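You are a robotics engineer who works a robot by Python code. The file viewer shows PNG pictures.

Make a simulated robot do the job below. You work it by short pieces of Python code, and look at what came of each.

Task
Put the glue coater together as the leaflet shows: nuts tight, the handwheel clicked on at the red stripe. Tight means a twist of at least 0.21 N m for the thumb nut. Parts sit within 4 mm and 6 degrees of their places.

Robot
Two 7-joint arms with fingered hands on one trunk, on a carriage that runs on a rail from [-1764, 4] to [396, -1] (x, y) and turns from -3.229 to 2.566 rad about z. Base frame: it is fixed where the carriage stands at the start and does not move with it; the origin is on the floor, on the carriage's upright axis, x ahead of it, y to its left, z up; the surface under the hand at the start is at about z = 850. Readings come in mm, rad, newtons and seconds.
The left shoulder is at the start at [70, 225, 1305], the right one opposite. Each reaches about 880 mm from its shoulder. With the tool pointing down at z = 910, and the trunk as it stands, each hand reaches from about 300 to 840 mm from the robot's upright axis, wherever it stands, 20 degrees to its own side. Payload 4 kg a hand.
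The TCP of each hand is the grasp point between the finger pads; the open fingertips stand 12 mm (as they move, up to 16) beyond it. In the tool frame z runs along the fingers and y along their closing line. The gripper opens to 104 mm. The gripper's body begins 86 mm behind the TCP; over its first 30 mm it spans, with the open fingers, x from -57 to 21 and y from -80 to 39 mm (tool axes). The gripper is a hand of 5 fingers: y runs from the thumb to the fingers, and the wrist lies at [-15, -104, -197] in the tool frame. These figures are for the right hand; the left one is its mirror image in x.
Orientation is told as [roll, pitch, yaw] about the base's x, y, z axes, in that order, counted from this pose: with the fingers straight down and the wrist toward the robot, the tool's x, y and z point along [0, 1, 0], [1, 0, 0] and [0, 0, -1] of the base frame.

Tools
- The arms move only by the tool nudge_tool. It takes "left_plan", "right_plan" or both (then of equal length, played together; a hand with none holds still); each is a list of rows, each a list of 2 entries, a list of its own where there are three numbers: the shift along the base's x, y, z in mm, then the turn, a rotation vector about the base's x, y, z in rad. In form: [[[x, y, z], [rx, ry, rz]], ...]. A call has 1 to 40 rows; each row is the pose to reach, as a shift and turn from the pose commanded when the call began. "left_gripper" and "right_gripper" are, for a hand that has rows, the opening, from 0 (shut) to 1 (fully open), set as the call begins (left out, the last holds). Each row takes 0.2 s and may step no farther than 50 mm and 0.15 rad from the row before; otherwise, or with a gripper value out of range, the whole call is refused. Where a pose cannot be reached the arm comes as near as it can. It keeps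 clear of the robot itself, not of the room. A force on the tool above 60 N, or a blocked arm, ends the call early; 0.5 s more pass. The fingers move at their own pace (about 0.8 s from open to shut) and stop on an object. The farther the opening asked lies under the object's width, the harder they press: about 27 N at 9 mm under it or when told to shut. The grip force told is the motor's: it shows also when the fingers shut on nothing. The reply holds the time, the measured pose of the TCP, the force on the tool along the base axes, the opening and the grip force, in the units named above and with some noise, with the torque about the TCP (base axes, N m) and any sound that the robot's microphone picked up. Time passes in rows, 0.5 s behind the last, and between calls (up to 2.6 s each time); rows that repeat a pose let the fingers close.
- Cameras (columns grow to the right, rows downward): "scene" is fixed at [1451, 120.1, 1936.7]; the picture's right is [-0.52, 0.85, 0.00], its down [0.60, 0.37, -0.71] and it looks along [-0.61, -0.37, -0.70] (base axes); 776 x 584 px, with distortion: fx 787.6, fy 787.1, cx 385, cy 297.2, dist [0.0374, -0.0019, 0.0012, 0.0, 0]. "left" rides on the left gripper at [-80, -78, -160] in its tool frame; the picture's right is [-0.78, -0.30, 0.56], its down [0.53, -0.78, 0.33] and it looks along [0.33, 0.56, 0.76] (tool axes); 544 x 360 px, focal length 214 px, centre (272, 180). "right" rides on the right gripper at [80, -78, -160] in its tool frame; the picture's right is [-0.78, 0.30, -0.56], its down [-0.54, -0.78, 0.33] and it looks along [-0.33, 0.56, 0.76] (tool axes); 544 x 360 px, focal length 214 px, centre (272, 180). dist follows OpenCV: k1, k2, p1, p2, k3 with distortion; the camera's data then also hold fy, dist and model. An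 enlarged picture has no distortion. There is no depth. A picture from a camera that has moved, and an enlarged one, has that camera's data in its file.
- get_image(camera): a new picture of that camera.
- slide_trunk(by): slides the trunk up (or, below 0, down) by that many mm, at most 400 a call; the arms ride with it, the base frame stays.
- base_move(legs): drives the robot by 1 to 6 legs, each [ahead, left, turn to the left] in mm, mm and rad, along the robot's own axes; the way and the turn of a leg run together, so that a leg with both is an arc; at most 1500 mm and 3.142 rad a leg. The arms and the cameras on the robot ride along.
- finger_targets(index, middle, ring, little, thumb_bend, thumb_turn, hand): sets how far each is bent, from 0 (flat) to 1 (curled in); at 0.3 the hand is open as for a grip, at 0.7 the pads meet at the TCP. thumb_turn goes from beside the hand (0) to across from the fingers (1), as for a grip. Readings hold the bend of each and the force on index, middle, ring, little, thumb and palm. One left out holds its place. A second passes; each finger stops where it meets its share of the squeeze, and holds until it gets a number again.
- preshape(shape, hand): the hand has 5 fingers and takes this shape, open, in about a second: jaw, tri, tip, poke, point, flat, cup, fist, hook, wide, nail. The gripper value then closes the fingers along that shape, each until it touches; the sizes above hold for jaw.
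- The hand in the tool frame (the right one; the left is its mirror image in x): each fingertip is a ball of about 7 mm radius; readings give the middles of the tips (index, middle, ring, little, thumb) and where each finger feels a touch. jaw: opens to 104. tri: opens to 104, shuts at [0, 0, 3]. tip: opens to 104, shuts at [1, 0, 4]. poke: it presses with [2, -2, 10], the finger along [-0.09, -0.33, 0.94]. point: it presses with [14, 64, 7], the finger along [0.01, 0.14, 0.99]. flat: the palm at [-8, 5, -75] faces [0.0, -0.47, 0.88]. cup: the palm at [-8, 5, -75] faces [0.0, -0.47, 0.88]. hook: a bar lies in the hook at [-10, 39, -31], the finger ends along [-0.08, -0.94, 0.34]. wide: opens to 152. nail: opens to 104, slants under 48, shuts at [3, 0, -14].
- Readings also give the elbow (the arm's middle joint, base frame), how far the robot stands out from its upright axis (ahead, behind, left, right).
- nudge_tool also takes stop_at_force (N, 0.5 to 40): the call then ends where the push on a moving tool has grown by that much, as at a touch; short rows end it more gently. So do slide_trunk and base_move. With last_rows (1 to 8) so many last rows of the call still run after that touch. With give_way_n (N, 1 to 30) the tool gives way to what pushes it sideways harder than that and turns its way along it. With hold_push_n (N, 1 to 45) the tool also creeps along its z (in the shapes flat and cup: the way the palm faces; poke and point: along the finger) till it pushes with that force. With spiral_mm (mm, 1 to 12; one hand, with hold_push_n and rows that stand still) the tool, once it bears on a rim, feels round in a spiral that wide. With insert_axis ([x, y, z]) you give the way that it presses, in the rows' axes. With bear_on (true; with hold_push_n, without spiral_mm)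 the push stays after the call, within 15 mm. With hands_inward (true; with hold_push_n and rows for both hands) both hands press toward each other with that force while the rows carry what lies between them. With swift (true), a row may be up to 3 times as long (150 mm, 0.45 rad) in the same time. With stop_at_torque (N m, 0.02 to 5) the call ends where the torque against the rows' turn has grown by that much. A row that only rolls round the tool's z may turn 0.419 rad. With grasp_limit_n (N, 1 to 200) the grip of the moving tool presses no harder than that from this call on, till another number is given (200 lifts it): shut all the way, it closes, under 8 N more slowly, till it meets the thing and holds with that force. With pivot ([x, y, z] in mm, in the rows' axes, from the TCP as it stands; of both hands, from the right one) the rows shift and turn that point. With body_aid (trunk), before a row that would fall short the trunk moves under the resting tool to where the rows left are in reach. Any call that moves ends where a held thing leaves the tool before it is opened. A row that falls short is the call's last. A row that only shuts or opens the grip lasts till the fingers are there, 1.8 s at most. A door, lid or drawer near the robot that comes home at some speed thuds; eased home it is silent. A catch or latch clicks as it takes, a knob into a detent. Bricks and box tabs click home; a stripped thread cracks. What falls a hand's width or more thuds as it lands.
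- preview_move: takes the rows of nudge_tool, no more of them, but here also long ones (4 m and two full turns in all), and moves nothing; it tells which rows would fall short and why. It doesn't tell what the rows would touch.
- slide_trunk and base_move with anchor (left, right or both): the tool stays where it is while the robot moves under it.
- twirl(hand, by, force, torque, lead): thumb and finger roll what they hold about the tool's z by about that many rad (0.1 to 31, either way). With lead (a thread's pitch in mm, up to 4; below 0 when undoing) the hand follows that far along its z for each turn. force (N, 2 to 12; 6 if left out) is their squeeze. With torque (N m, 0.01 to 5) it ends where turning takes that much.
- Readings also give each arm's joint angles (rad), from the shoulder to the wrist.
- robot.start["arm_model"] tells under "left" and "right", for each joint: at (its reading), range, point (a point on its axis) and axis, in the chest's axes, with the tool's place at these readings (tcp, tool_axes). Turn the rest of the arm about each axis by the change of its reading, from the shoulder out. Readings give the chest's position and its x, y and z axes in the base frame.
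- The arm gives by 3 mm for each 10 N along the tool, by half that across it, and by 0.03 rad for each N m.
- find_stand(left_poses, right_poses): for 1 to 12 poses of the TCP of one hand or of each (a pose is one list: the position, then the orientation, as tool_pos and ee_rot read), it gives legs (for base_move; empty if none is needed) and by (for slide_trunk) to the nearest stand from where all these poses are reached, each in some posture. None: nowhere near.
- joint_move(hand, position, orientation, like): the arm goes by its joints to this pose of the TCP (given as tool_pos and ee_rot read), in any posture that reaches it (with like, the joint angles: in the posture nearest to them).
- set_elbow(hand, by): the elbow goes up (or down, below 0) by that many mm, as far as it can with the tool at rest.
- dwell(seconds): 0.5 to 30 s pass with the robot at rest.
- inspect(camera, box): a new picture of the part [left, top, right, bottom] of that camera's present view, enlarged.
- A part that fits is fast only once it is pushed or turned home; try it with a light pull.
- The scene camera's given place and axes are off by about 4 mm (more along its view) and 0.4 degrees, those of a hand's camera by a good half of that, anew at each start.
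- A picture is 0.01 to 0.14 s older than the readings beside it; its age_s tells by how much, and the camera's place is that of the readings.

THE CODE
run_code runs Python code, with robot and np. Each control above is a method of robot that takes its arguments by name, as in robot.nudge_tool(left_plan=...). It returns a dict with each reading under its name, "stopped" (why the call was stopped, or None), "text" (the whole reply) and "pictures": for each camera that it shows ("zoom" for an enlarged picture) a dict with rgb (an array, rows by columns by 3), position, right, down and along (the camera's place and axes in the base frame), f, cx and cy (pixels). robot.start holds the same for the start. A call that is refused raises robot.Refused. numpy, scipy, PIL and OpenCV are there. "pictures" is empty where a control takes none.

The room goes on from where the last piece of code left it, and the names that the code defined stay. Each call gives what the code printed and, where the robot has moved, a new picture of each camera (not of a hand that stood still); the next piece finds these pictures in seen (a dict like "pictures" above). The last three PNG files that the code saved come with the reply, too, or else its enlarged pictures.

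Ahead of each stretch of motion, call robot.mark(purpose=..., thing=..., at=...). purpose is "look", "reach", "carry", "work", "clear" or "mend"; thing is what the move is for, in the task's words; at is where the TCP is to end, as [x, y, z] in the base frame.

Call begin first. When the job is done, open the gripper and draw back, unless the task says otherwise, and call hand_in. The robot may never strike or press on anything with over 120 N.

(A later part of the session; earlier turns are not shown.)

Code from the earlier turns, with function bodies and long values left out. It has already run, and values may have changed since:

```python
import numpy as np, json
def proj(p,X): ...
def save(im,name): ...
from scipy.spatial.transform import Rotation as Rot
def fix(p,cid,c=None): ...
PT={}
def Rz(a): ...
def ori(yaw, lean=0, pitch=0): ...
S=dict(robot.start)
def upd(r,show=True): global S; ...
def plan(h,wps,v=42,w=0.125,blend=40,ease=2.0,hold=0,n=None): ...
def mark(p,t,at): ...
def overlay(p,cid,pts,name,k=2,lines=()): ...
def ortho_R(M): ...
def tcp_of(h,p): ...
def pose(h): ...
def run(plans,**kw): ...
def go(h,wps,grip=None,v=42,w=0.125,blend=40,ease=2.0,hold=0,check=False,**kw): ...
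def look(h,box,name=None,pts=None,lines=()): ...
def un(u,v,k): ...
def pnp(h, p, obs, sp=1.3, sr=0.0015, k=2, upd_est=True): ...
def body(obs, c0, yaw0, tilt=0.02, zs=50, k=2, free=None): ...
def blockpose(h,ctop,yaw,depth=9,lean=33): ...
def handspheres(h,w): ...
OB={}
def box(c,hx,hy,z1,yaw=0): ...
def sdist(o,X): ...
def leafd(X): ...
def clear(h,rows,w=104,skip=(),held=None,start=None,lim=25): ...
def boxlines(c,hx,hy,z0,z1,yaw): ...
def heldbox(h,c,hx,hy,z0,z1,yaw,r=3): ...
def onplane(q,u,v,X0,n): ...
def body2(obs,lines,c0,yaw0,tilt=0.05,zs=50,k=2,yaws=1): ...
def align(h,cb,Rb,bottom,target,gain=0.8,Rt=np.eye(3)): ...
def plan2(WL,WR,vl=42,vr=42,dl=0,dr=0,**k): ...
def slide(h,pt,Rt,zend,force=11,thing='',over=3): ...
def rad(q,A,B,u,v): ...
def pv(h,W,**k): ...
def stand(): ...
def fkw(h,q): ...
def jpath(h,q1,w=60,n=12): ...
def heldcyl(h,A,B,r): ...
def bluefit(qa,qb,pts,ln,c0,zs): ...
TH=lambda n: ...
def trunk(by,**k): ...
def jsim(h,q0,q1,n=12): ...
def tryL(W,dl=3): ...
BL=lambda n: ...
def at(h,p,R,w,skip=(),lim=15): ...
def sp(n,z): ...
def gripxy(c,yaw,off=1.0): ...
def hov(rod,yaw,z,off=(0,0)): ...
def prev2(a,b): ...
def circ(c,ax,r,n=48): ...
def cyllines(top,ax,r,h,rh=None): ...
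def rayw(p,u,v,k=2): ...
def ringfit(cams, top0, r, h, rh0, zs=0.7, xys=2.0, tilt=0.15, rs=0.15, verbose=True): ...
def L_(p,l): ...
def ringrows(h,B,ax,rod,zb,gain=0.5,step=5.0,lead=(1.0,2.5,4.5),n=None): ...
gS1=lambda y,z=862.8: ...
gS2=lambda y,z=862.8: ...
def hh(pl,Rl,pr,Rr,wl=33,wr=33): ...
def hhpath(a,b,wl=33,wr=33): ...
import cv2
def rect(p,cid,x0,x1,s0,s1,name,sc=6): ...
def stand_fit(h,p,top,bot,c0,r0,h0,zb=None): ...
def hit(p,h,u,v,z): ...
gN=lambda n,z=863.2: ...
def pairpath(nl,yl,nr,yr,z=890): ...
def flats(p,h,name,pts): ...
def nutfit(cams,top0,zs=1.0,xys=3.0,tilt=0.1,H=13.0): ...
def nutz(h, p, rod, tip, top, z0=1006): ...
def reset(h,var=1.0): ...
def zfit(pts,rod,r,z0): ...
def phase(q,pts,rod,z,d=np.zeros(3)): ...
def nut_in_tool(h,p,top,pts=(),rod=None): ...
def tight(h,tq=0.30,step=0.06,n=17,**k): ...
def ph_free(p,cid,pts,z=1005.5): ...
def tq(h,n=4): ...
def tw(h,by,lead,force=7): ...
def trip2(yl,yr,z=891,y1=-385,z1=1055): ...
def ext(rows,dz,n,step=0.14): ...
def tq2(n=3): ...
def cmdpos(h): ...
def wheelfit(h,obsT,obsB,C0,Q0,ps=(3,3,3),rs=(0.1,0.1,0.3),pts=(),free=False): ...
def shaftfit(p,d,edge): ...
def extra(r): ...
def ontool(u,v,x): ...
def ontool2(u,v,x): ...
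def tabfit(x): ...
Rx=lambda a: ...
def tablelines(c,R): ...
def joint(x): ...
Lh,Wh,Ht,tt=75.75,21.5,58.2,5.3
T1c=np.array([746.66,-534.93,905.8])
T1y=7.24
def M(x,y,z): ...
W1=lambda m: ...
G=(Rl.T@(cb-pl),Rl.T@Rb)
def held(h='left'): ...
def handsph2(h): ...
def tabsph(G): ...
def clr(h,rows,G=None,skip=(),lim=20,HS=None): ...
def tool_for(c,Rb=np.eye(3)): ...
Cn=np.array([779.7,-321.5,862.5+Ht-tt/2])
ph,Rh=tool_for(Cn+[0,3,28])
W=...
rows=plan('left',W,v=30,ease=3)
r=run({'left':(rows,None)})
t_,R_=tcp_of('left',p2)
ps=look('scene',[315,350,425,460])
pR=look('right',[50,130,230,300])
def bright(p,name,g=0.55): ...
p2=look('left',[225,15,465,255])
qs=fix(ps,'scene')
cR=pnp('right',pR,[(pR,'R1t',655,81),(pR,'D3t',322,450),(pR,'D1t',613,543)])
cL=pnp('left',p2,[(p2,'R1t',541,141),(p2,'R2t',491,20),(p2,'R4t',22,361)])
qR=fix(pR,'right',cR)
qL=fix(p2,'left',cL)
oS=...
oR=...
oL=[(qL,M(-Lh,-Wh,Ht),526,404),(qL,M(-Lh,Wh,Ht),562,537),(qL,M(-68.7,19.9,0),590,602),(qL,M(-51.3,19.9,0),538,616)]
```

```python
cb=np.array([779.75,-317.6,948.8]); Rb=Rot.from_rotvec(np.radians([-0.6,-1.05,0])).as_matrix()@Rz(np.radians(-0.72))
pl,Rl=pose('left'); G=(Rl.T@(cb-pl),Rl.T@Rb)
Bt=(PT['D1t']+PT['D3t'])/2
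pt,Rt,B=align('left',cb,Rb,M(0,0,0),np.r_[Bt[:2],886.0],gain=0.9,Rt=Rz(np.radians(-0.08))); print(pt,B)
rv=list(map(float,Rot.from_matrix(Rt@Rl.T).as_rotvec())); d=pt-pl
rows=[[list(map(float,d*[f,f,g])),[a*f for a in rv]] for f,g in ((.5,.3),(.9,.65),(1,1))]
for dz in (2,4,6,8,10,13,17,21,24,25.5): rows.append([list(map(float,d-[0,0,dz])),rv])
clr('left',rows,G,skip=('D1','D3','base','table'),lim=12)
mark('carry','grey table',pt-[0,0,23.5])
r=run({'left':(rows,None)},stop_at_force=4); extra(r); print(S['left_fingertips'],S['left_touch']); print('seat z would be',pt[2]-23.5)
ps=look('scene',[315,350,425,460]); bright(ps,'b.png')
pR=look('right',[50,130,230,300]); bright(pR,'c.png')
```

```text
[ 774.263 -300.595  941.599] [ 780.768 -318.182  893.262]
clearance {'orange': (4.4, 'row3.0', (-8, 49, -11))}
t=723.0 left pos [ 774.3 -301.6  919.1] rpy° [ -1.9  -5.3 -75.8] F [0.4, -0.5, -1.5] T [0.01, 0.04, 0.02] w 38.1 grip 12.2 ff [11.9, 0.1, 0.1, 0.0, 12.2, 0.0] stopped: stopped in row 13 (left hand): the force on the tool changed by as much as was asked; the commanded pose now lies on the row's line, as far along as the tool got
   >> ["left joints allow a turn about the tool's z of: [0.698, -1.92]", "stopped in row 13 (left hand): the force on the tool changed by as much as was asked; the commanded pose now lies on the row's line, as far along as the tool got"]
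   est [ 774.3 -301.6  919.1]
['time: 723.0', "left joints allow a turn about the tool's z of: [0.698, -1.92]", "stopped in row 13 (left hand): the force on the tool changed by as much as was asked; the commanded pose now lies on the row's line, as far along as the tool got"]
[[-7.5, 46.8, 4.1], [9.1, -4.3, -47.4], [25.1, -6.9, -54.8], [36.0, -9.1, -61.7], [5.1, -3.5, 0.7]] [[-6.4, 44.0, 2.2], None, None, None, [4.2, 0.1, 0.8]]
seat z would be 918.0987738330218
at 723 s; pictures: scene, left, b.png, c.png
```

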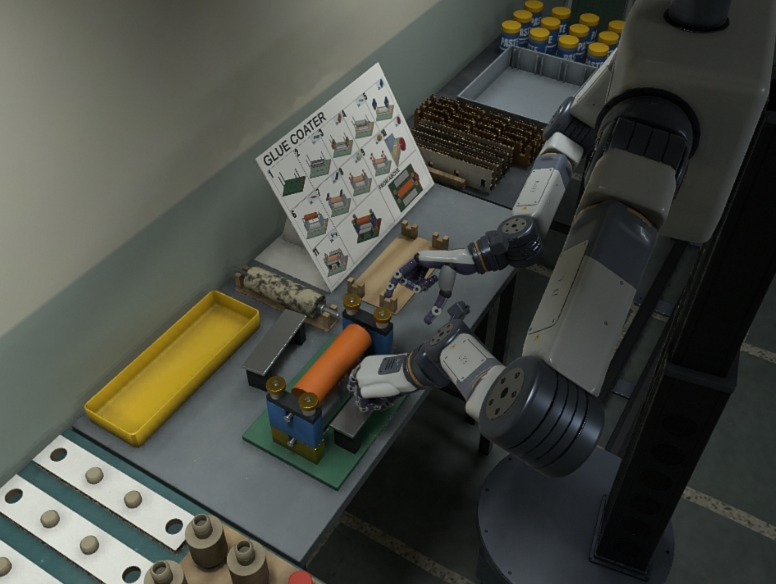

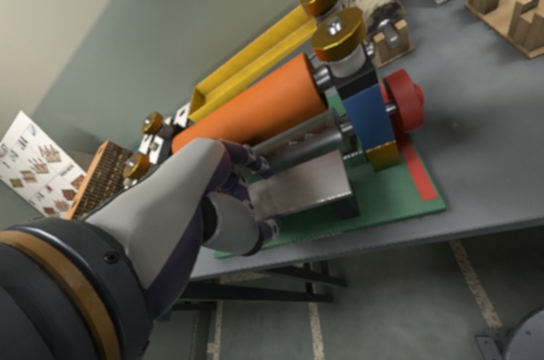

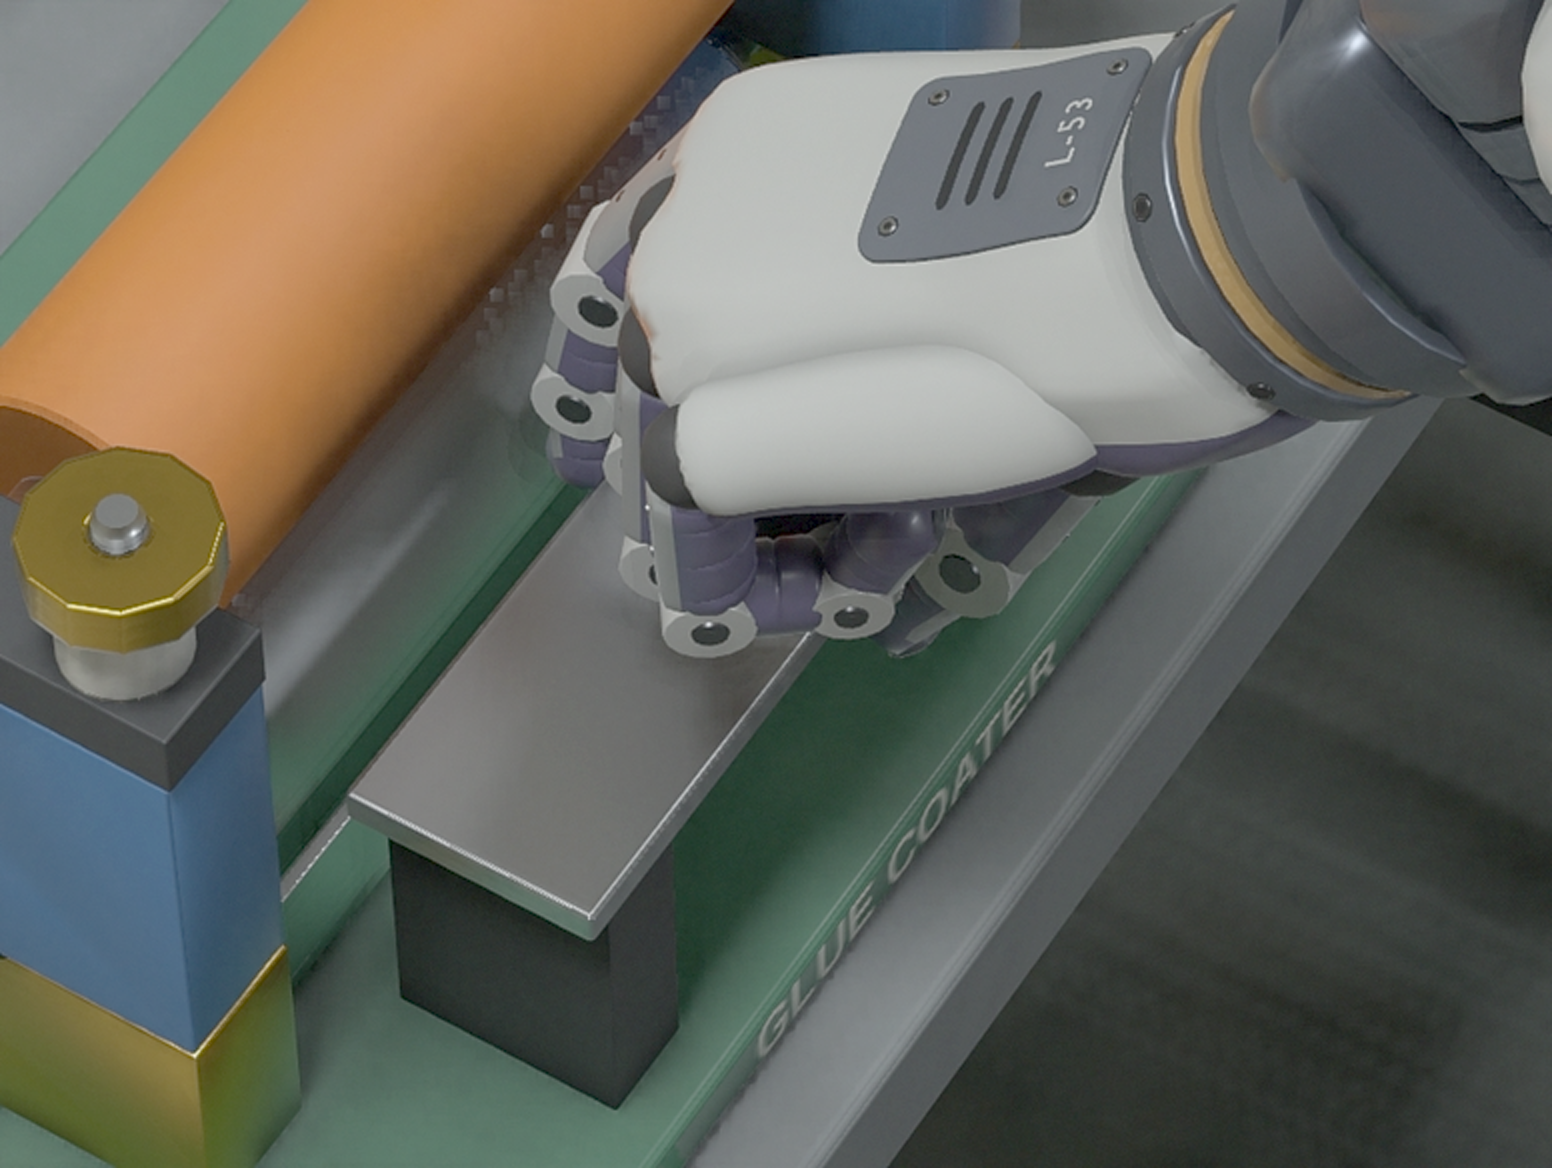

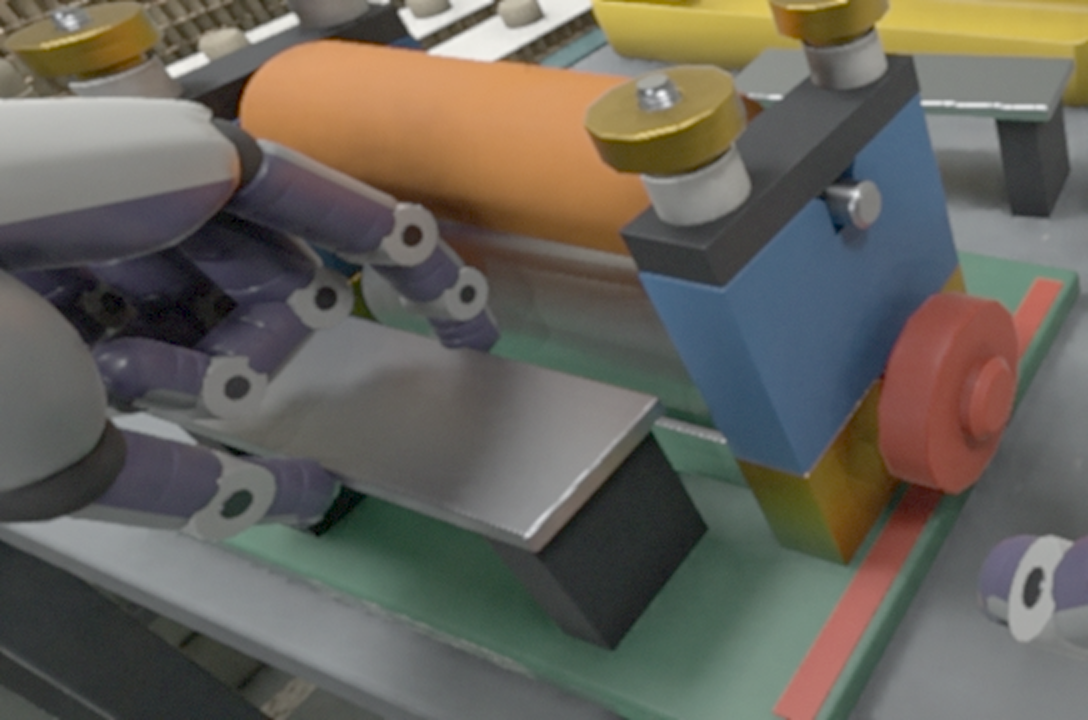

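```python
qs=fix(ps,'scene')
cR=pnp('right',pR,[(pR,'R1t',655,81),(pR,'R3t',67,11)],upd_est=False)
qR2=dict(pR); 
for k in ('position','right','down','along'): qR2[k]=qR[k]
oS=[(qs,M(Lh,-Wh,Ht),348,796),(qs,M(Lh,Wh,Ht),592,918),(qs,M(68.7,-19.9,0),401,995),(qs,M(68.7,19.9,0),614,1108),(qs,M(51.3,19.9,0),679,1027)]
oR=[(qR2,M(-Lh,-Wh,Ht),657,398),(qR2,M(-Lh,Wh,Ht),526,536),(qR2,M(-68.7,19.9,0),612,649),(qR2,M(-68.7,-19.9,0),707,526),(qR2,M(51.3,19.9,0),317,535)]
cb,Rb=body2(oS+oR,[],Cn,0,tilt=0.2,zs=50)
print('   holes',np.round(cb+Rb@np.array(M(-60,0,0)),1),np.round(cb+Rb@np.array(M(60,0,0)),1))
print(cmdpos('left'))
```

```text
pnp [ 0.3  1.1 -0.3] [-0.3 -0.3 -0.3] res [0.1 0.1] tcp [ 583.8 -357.4  948.1]
body [ 780.5 -322.2  918.8] tilt° [-0.52 -0.04] yaw° 0.08 sd [0.1 0.1 0.1] [0.1 0.1 0.1] res [-0.2 -0.3 -0.2  0.2 -0.7 -0.3  0.1 -0.  -0.4 -0.2  0.  -0.5 -0.2  0.3  0.1  0.5  0.6 -0.2 -0.7  1.2 -0.  -0.   0. ]
   holes [ 720.6 -322.8  863.2] [ 840.6 -322.6  863.3]
[ 775.034 -301.164  917.553]
at 723 s; pictures: scene
```

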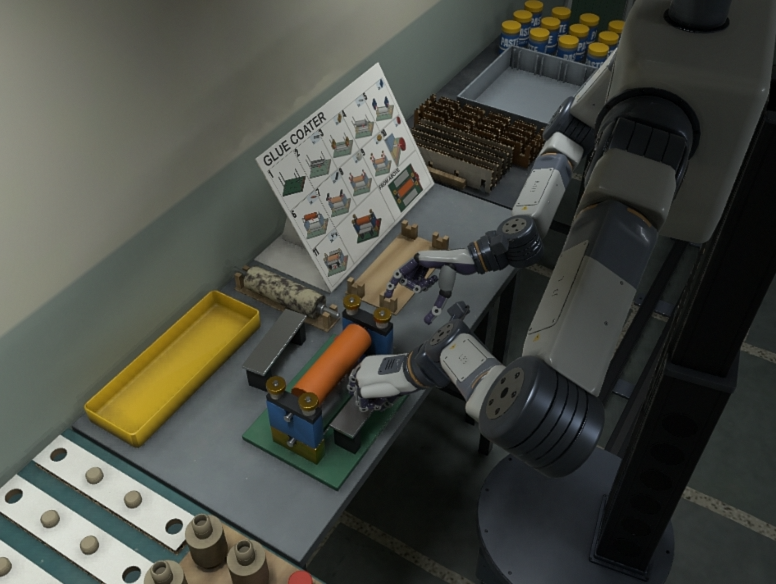

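```python
mark('work','grey table',pose('left')[0]-[0,0,1.5])
r=run({'left':([[[-0.3,0.4,-1.8],[0,0,0]]]*4,None)}); extra(r); print(S.get('left_mean force'))
mark('clear','grey table',pose('left')[0])
r=upd(robot.finger_targets(thumb_bend=0.60,index=0.37,hand='left')); print('\n'.join(l for l in r['text'].split('\n') if not l.startswith('right')))
OB['TN']=('box',np.array([780.,-322.]),76,21.5,921,0); OB.pop('T2',None); OB['T1']=('box',T1c[:2],76,21.5,908.5,T1y)
pl,Rl=pose('left')
Rg1=Rz(np.radians(T1y))@Rx(3)@ori(-90); goff1=np.array([1.5,-18.5,3.4]); pg1=T1c-Rg1@goff1; print(pg1)
W=[(pl+[0,0.3,9],Rl,4),(pl+[0,9,24],Rl,10),(pl+[0,10,85],Rl,30),(np.array([772,-375,1035.]),Rz(np.radians(10))@Rx(-2)@ori(-90),40),(np.array([755,-510,1020.]),Rg1,40),(pg1+[0,0,45],Rg1)]
rows=pv('left',W,v=36); clr('left',rows,skip=('D1','D3'))
```

```text
t=723.8 left pos [ 774.8 -300.8  917.7] rpy° [ -2.   -5.4 -75.7] F [2.0, 0.0, 2.6] T [-0.08, 0.01, 0.02] w 38.3 grip 12.9 ff [11.9, 0.1, 0.0, 0.0, 12.6, 0.1] stopped: None
   >> ["left joints allow a turn about the tool's z of: [0.698, -1.92]"]
   est [ 774.4 -301.   917.5]
['time: 723.8', "left joints allow a turn about the tool's z of: [0.698, -1.92]"]
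[0.93, 1.25, 2.34]
time: 725.1
left_tool_pos: [774.8, -301.0, 916.2]
left_ee_rot: [-0.032, -0.091, -1.323]
left_wrist_force: [0.1, -0.1, -0.4]
left_mean force: [0.53, 0.0, 0.75]
left_torque: [-0.03, 0.0, 0.02]
left_width: 56.4
left_gripper_force: 0.0
left_shape: fingers
left_bend: [0.37, 0.93, 0.95, 0.96, 0.5, 1.0]
left_finger forces: [0.0, 0.0, 0.0, 0.0, 0.1, 0.0]
left_fingertips: [[-5.9, 49.5, 4.0], [9.1, -4.3, -47.4], [25.1, -6.9, -54.8], [36.0, -9.1, -61.7], [6.2, -20.0, 1.8]]
left_joint angles: [0.133, 1.335, -1.134, 2.161, -0.248, -0.833, 1.724]
left_elbow: [951.1, -2.0, 1289.0]
trunk travel left (down, up): [-880.0, 60.0]
robot x, y, heading: [396.5, -2.4, -1.404]
stands out: [433.0, 522.0, 623.0, 2367.0]
chest position: [395.1, -1.4, 1385.7]
chest axes: [[0.1646, -0.9864, 0.0], [0.9864, 0.1646, 0.0], [0.0, 0.0, 1.0]]
[ 747.523 -553.623  908.227]
13 every row is in reach
clearance {'TN': (-0.2, 'row0.4', (-5, 49, 4)), 'orange': (3.9, 'row1.0', (-7, 52, -25)), 'steel': (10.8, 'row0.0', (-5, 49, 4))}
at 725 s; pictures: scene, left
```

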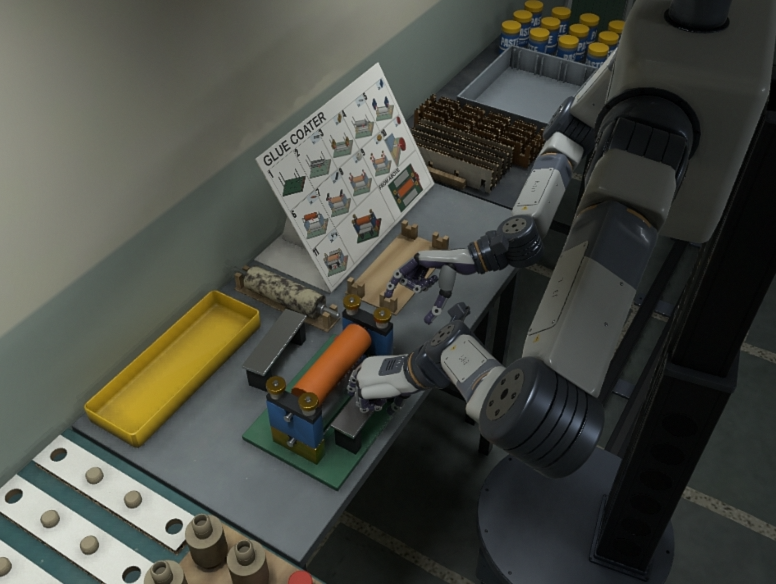

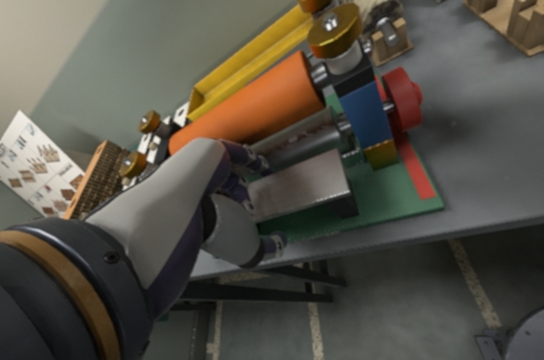

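```python
W[0]=(pl+[0,-0.5,10],Rl,4)
rows=plan('left',W,v=34,ease=3); print(len(rows),[np.round(r_[0],1).tolist() for r_ in rows[:4]]); clr('left',rows,skip=('D1','D3'))
```

```text
15 [[0.0, -0.3, 5.3], [0.0, 5.8, 19.5], [0.0, 9.4, 45.4], [-0.1, 5.0, 76.5]]
clearance {'TN': (0.1, 'row0.0', (-5, 49, 4)), 'orange': (3.5, 'row1.0', (-7, 52, -25)), 'steel': (10.8, 'row0.0', (-5, 49, 4))}
at 725 s; pictures: none, as the robot has not moved
```

```python
mark('reach','grey table',pg1+[0,0,45])
r=run({'left':(rows,None)}); extra(r)
r=upd(robot.finger_targets(index=0.62,middle=0.62,thumb_bend=0.31,thumb_turn=1.0,hand='left')); print('\n'.join(l for l in r['text'].split('\n') if not l.startswith('right')))
p=look('left',[200,110,460,330]); overlay(p,'left',[PT['D2t'],PT['D4t']],'a.png',lines=tablelines(T1c,Rz(np.radians(T1y))))
pR=look('right',[130,40,310,220]); bright(pR,'c.png',0.7)
ps=look('scene',[310,360,420,460]); overlay(ps,'scene',[],'b.png',lines=tablelines(Cn,np.eye(3)))
```

```text
t=728.5 left pos [ 747.6 -553.6  952.2] rpy° [ -0.1   2.9 -82.6] F [-0.2, -0.1, 0.5] T [-0.01, 0.0, 0.02] w 56.4 grip 0.0 ff [0.1, 0.0, 0.1, 0.0, 0.0, 0.0] stopped: None
   >> ["left joints allow a turn about the tool's z of: [1.92, -2.443]"]
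   est [ 747.6 -553.6  952.6]
['time: 728.5', "left joints allow a turn about the tool's z of: [1.92, -2.443]"]
time: 729.7
left_tool_pos: [747.9, -553.4, 952.4]
left_ee_rot: [-0.001, 0.051, -1.44]
left_wrist_force: [-0.2, -0.2, -0.1]
left_mean force: [0.11, 0.03, -0.07]
left_torque: [0.01, -0.02, -0.01]
left_width: 60.8
left_gripper_force: 0.0
left_shape: fingers
left_bend: [0.62, 0.79, 0.95, 0.96, 0.33, 0.98]
left_finger forces: [0.0, 0.1, 0.0, 0.0, 0.0, 0.0]
left_fingertips: [[-6.4, 17.1, 4.0], [9.8, 3.9, -21.2], [25.1, -6.9, -54.8], [36.0, -9.1, -61.7], [-0.7, -58.1, 1.8]]
left_joint angles: [0.721, 0.778, -1.021, 1.555, 0.609, -0.988, 0.749]
left_elbow: [880.6, -168.3, 1199.4]
trunk travel left (down, up): [-880.0, 60.0]
robot x, y, heading: [396.5, -2.4, -1.404]
stands out: [661.0, 522.0, 531.0, 2367.0]
chest position: [395.1, -1.4, 1385.6]
chest axes: [[0.1646, -0.9864, 0.0], [0.9864, 0.1646, 0.0], [0.0, 0.0, 1.0]]
at 730 s; pictures: scene, left, a.png, c.png, b.png
```

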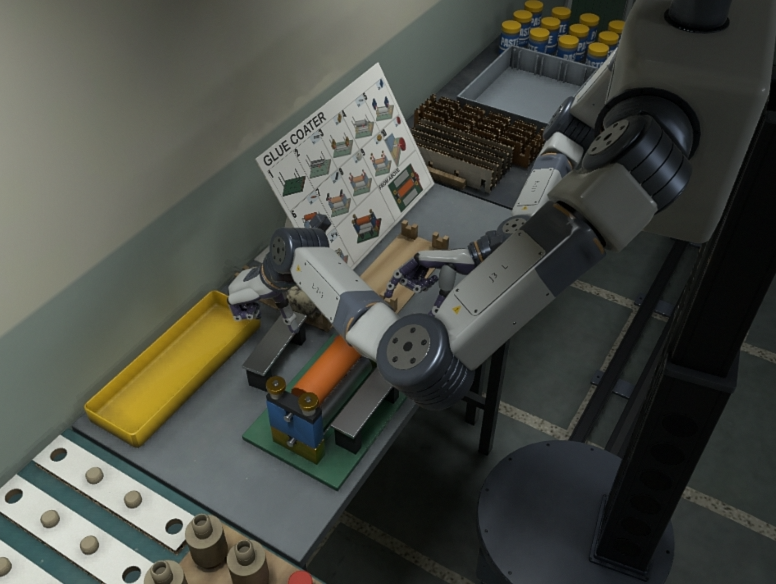

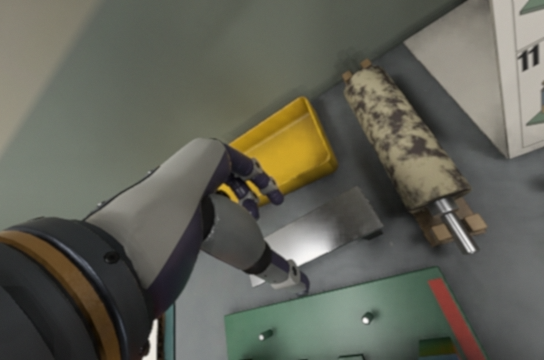

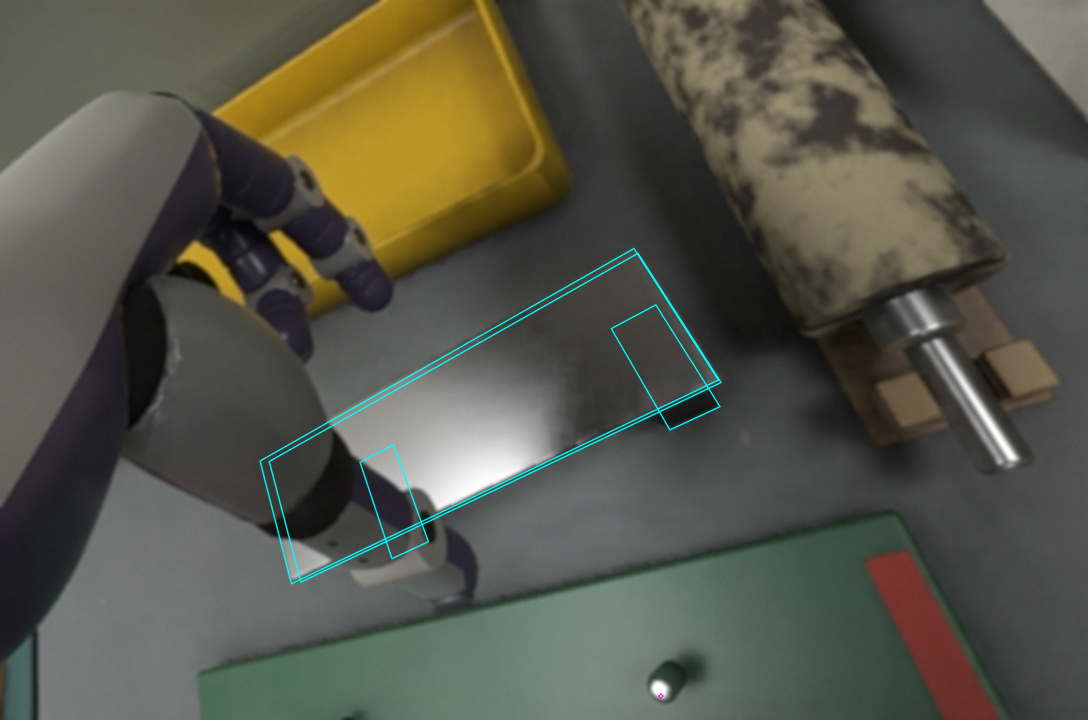

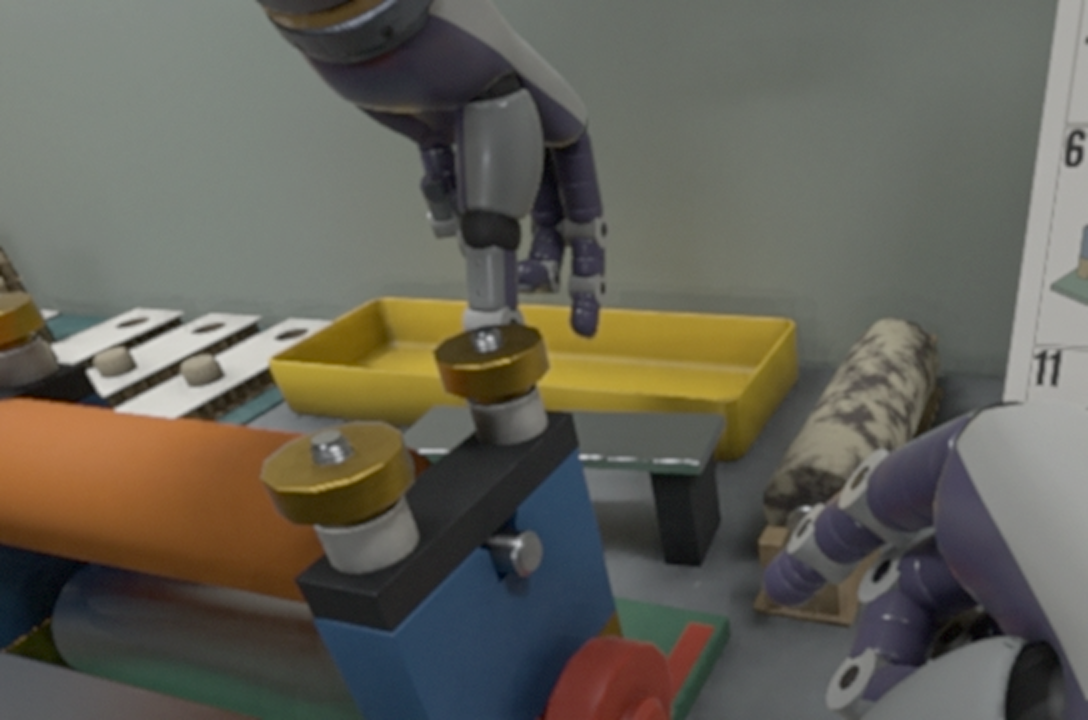

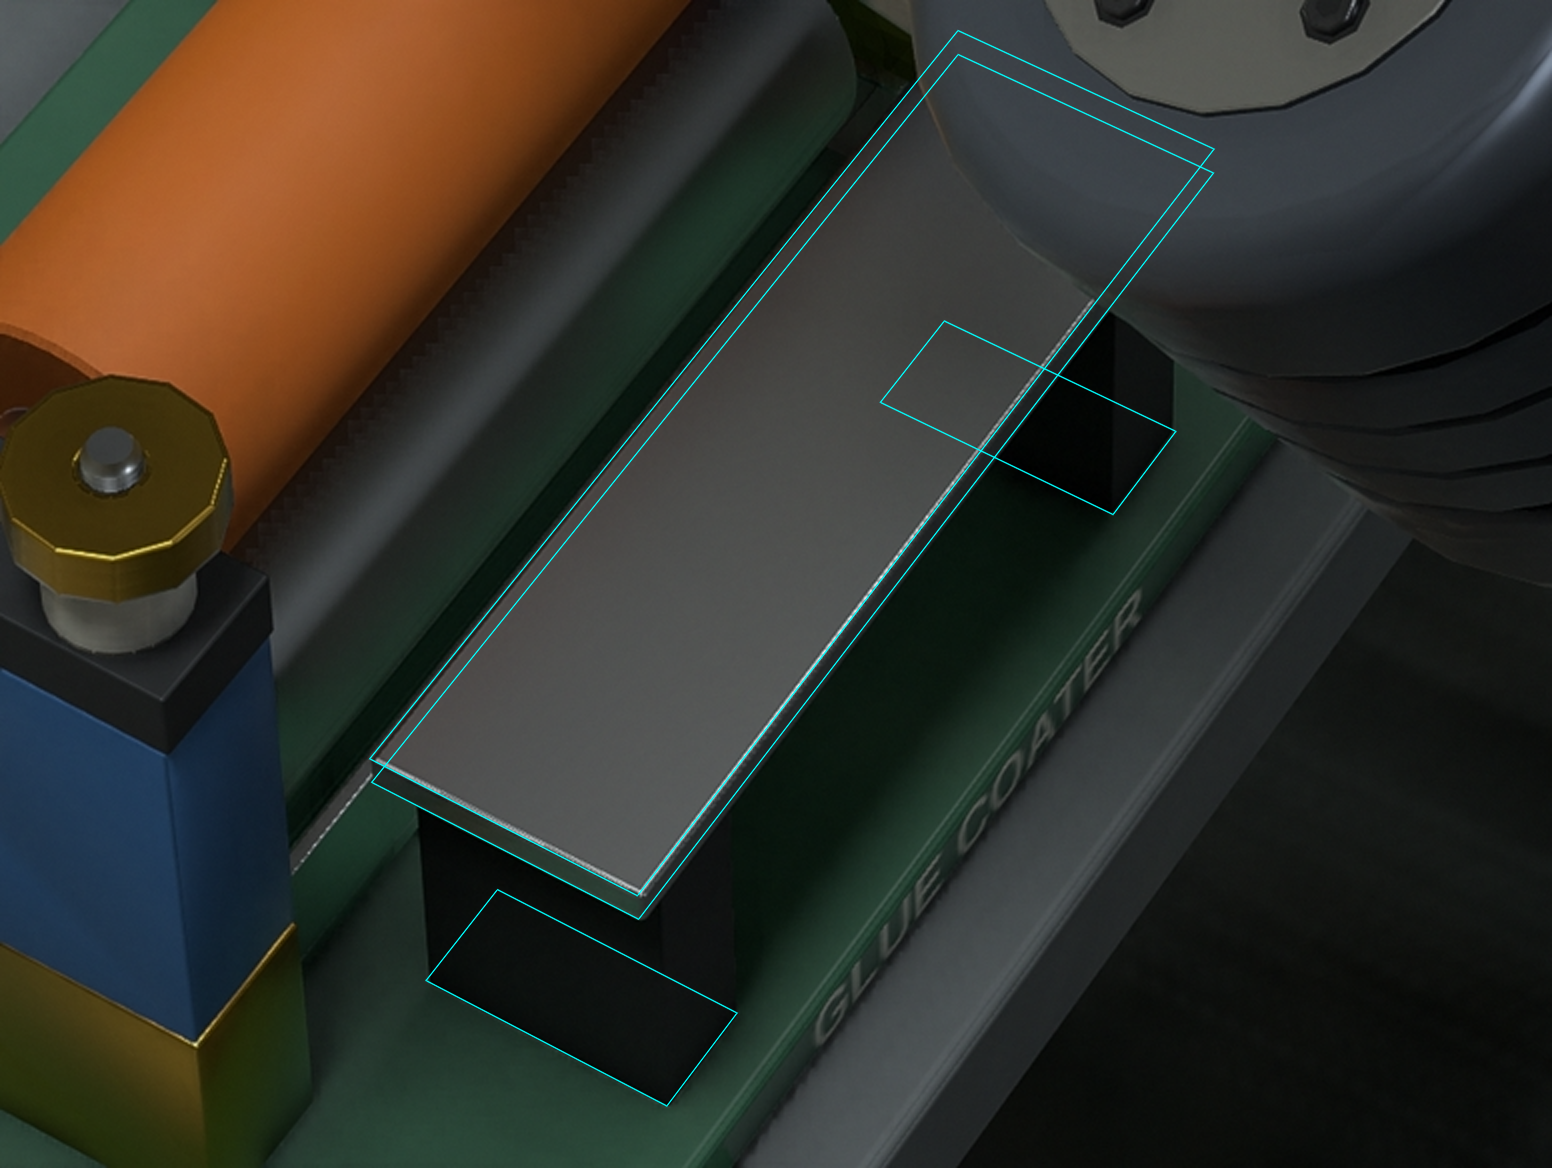

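```python
p=look('left',[200,130,460,360]); bright(p,'a.png',0.7)
print(robot.preview_move(left_plan=[[[0,0,0],[0,0,0]]])['text'])
```

```text
every row is in reach
left fingertips at the last pose, as now bent (base frame): [[744.0, -571.0, 947.0], [759.0, -557.0, 972.0], [772.0, -546.0, 1007.0], [783.0, -543.0, 1014.0], [740.0, -496.0, 953.0]]
at 730 s; pictures: scene, a.png
```

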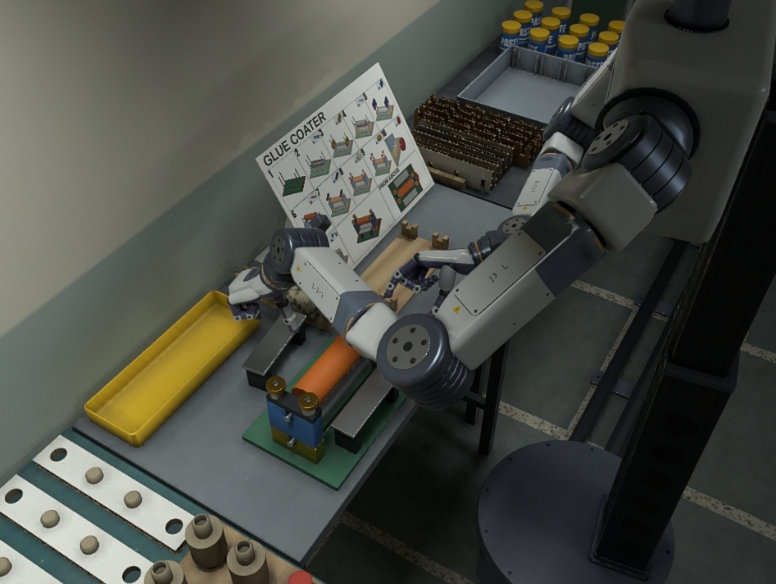

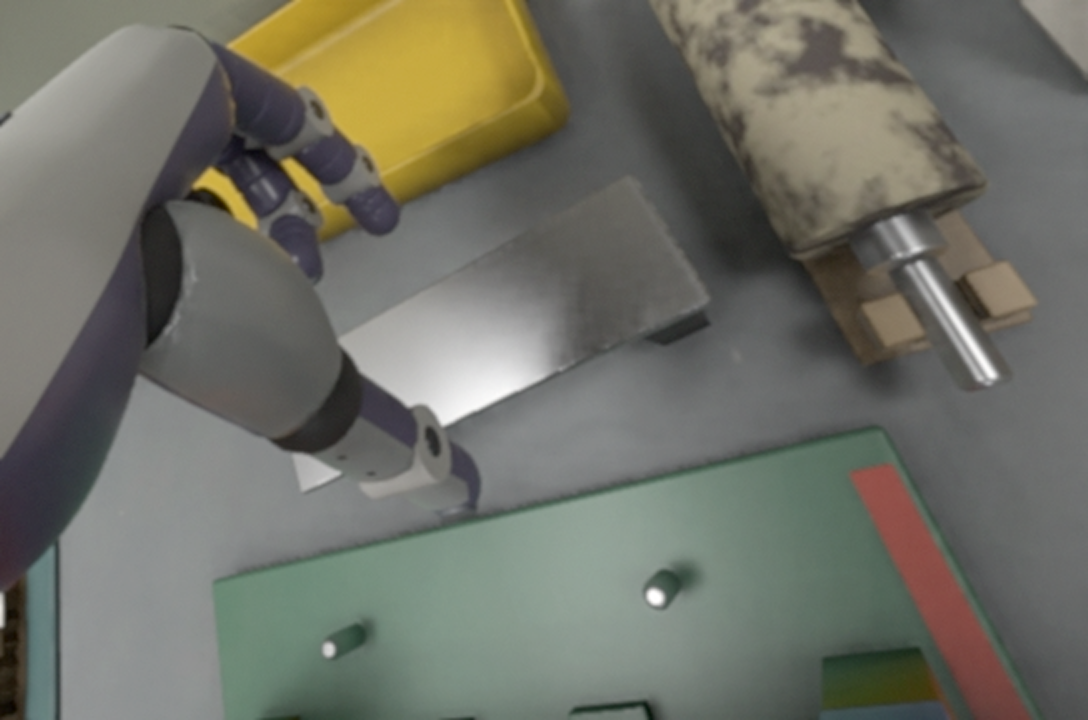

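```python
c=pnp('left',p,[(p,'D2t',655,596),(p,'D4t',329,648),(p,W1((-Lh,-Wh,Ht)),630,174),(p,W1((-Lh,Wh,Ht)),710,299),(p,W1((Lh,Wh,Ht)),302,492),(p,W1((-68.7,19.9,0)),710,324),(p,W1((-51.3,19.9,0)),663,346)])
r=upd(robot.finger_targets(middle=0.62,hand='left')); print(S['left_bend'],S['left_fingertips'],pose('left')[0])
```

```text
pnp [-0.5  0.4 -1.3] [-1.2  0.3 -1.6] res [0.7 0.5 0.3 0.4 0.4 0.1 0.4] tcp [ 746.2 -553.4  953.6]
[0.62, 0.7, 0.95, 0.96, 0.33, 0.98] [[-6.4, 17.1, 4.0], [10.9, 13.2, -1.5], [25.1, -6.9, -54.8], [36.0, -9.1, -61.7], [-0.7, -58.1, 1.8]] [ 746.608 -553.45   953.259]
at 731 s; pictures: scene
```

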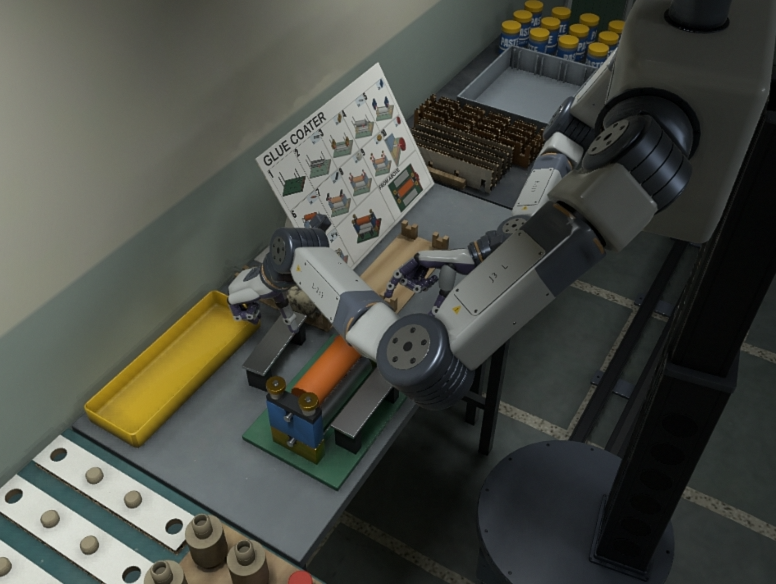

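```python
r=upd(robot.finger_targets(middle=0.61,hand='left')); print(S['left_bend'],S['left_fingertips'])
```

```text
[0.62, 0.62, 0.95, 0.96, 0.33, 0.98] [[-6.4, 17.1, 4.0], [11.4, 17.9, 3.9], [25.1, -6.9, -54.8], [36.0, -9.1, -61.7], [-0.7, -58.1, 1.8]]
at 732 s; pictures: scene
```

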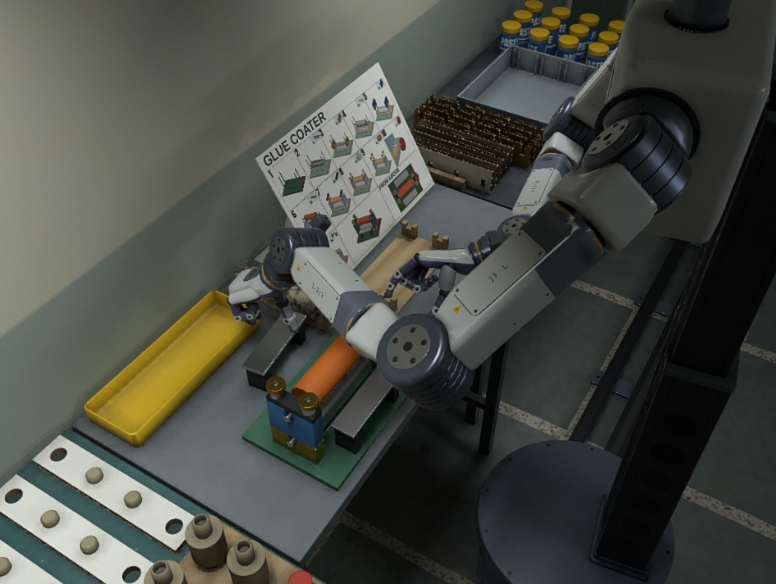

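```python
goff1=np.array([0.5,-18.7,3.2]); pg1=T1c-Rg1@goff1; print(pg1)
mark('reach','grey table',pg1)
r=go('left',[(pg1+[0,0,22],Rg1,10),(pg1,Rg1)],v=20)
p=look('left',[200,130,460,360]); bright(p,'a.png',0.7)
```

```text
[ 748.539 -553.685  908.017]
t=733.5 left pos [ 749.2 -553.6  905.6] rpy° [ -0.1   2.9 -83.1] F [0.4, -0.1, -0.1] T [-0.02, 0.03, 0.03] w 60.6 grip 0.0 ff [0.0, 0.1, 0.0, 0.0, 0.0, 0.0] stopped: None
   >> ["left joints allow a turn about the tool's z of: [1.745, -2.094]"]
   est [ 748.8 -553.7  907.2]
at 734 s; pictures: scene, left, a.png
```

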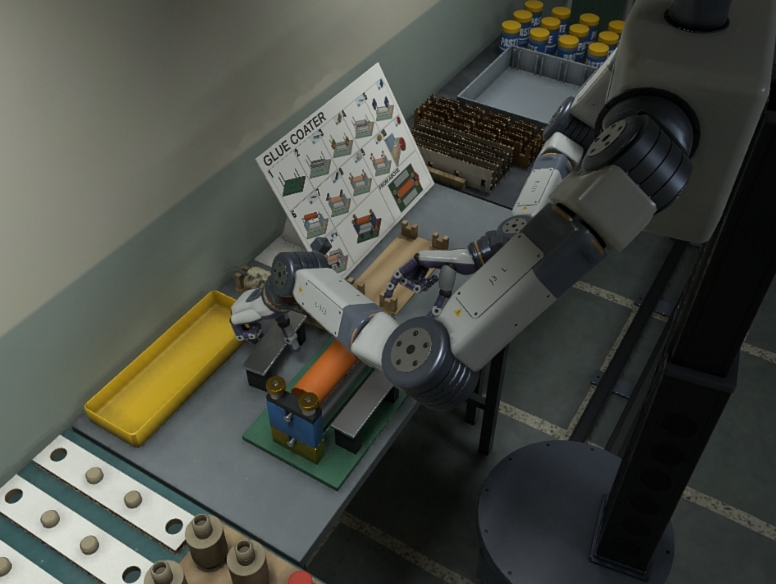

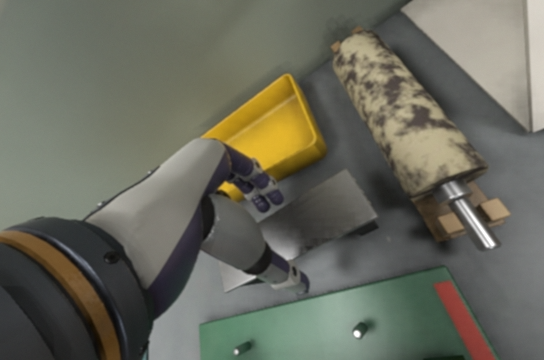

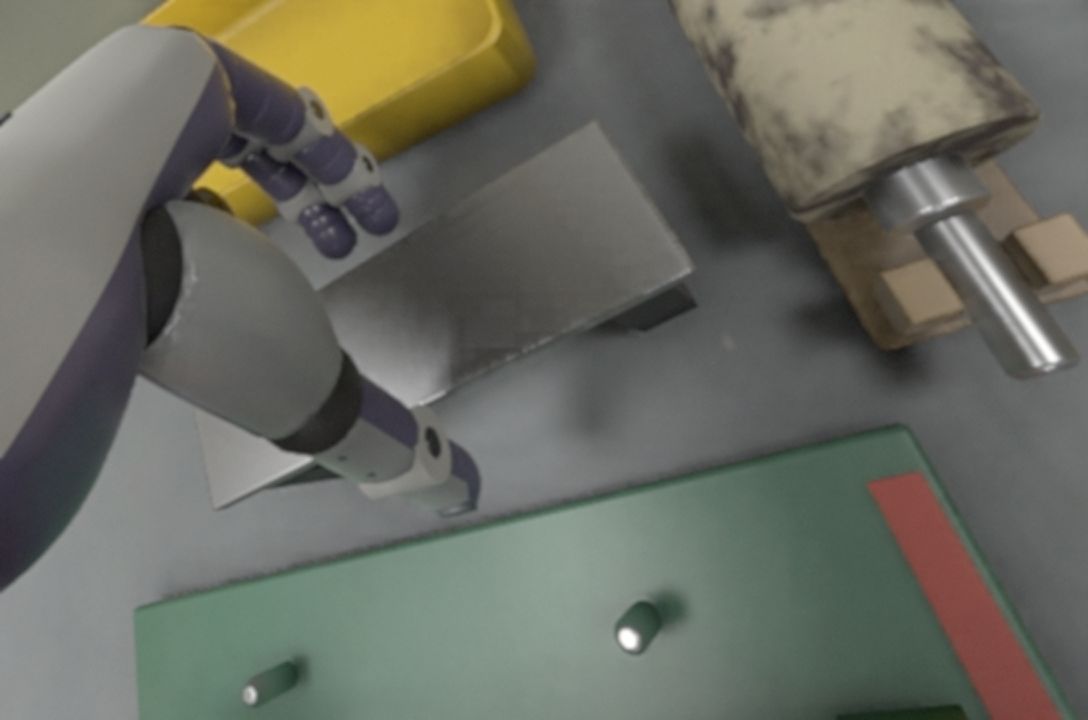

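```python
c=pnp('left',p,[(p,'D2t',629,638),(p,'D4t',250,693),(p,W1((-Lh,-Wh,Ht)),594,119),(p,W1((-Lh,Wh,Ht)),693,267),(p,W1((Lh,Wh,Ht)),214,508),(p,W1((-68.7,19.9,0)),698,306),(p,W1((-51.3,19.9,0)),644,332)])
pl,Rl=pose('left'); print(pl,cmdpos('left'))
for i in (0,1,4): print(np.round(Rz(np.radians(T1y)).T@(pl+Rl@np.array(S['left_fingertips'][i])-T1c),1))
```

```text
pnp [ 0.6 -0.2 -0.2] [-0.6 -0.3 -2.1] res [0.6 0.6 0.4 0.3 0.4 0.5 0.5] tcp [ 748.5 -553.5  906.8]
[ 748.604 -553.596  906.989] [ 749.977 -553.464  906.702]
[ -6.9 -35.6  -3.6]
[ 10.9 -36.5  -3.6]
[-0.7 39.4  2.3]
at 734 s; pictures: scene
```

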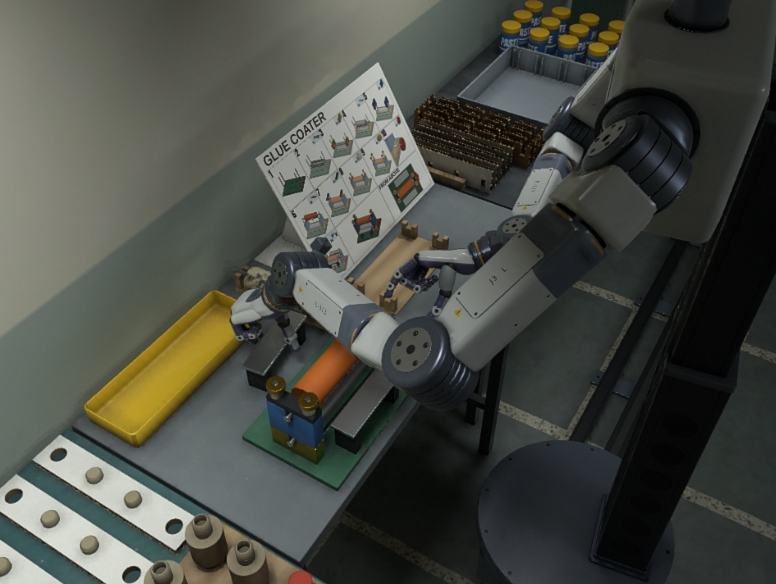

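```python
r=run({'left':([[[0,0,1.2],[0,0,0]]],None)})
r=upd(robot.finger_targets(index=0.695,middle=0.695,thumb_bend=0.47,hand='left')); print('\n'.join(l for l in r['text'].split('\n') if not l.startswith('right')))
p=look('left',[200,130,460,360]); bright(p,'a.png',0.7)
ps=look('scene',[225,300,325,400]); bright(ps,'b.png',0.7)
```

```text
t=734.2 left pos [ 749.1 -552.3  906.6] rpy° [ -0.1   2.9 -83.1] F [0.2, 0.3, 0.8] T [-0.01, 0.04, 0.0] w 60.6 grip 0.1 ff [0.1, 0.0, 0.0, 0.1, 0.0, 0.0] stopped: None
   >> ["left joints allow a turn about the tool's z of: [1.745, -2.269]"]
   est [ 748.7 -553.4  907.9]
time: 735.7
left_tool_pos: [748.9, -552.0, 906.8]
left_ee_rot: [-0.002, 0.05, -1.451]
left_wrist_force: [-0.2, 0.6, -0.5]
left_mean force: [0.1, 0.38, 1.04]
left_torque: [-0.04, 0.03, -0.03]
left_width: 39.1
left_gripper_force: 13.8
left_shape: fingers
left_bend: [0.63, 0.66, 0.95, 0.96, 0.47, 1.0]
left_finger forces: [5.8, 7.2, 0.0, 0.0, 13.9, 0.1]
left_fingertips: [[-5.9, 12.5, 5.8], [11.7, 11.4, 5.0], [25.1, -6.9, -54.8], [36.0, -9.1, -61.7], [0.1, -42.1, 2.5]]
left_touch: [[-5.7, 6.8, 3.7], [12.0, 7.9, 4.0], -, -, [0.4, -37.3, 3.0]]
left_joint angles: [0.675, 0.731, -1.033, 1.445, 0.572, -0.887, 0.728]
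left_elbow: [867.8, -169.9, 1184.9]
trunk travel left (down, up): [-880.0, 60.0]
robot x, y, heading: [396.5, -2.4, -1.404]
stands out: [656.0, 521.0, 518.0, 2367.0]
chest position: [394.9, -1.1, 1385.5]
chest axes: [[0.1645, -0.9864, 0.0002], [0.9864, 0.1645, 0.0001], [-0.0001, 0.0002, 1.0]]
at 736 s; pictures: scene, left, a.png, b.png
```

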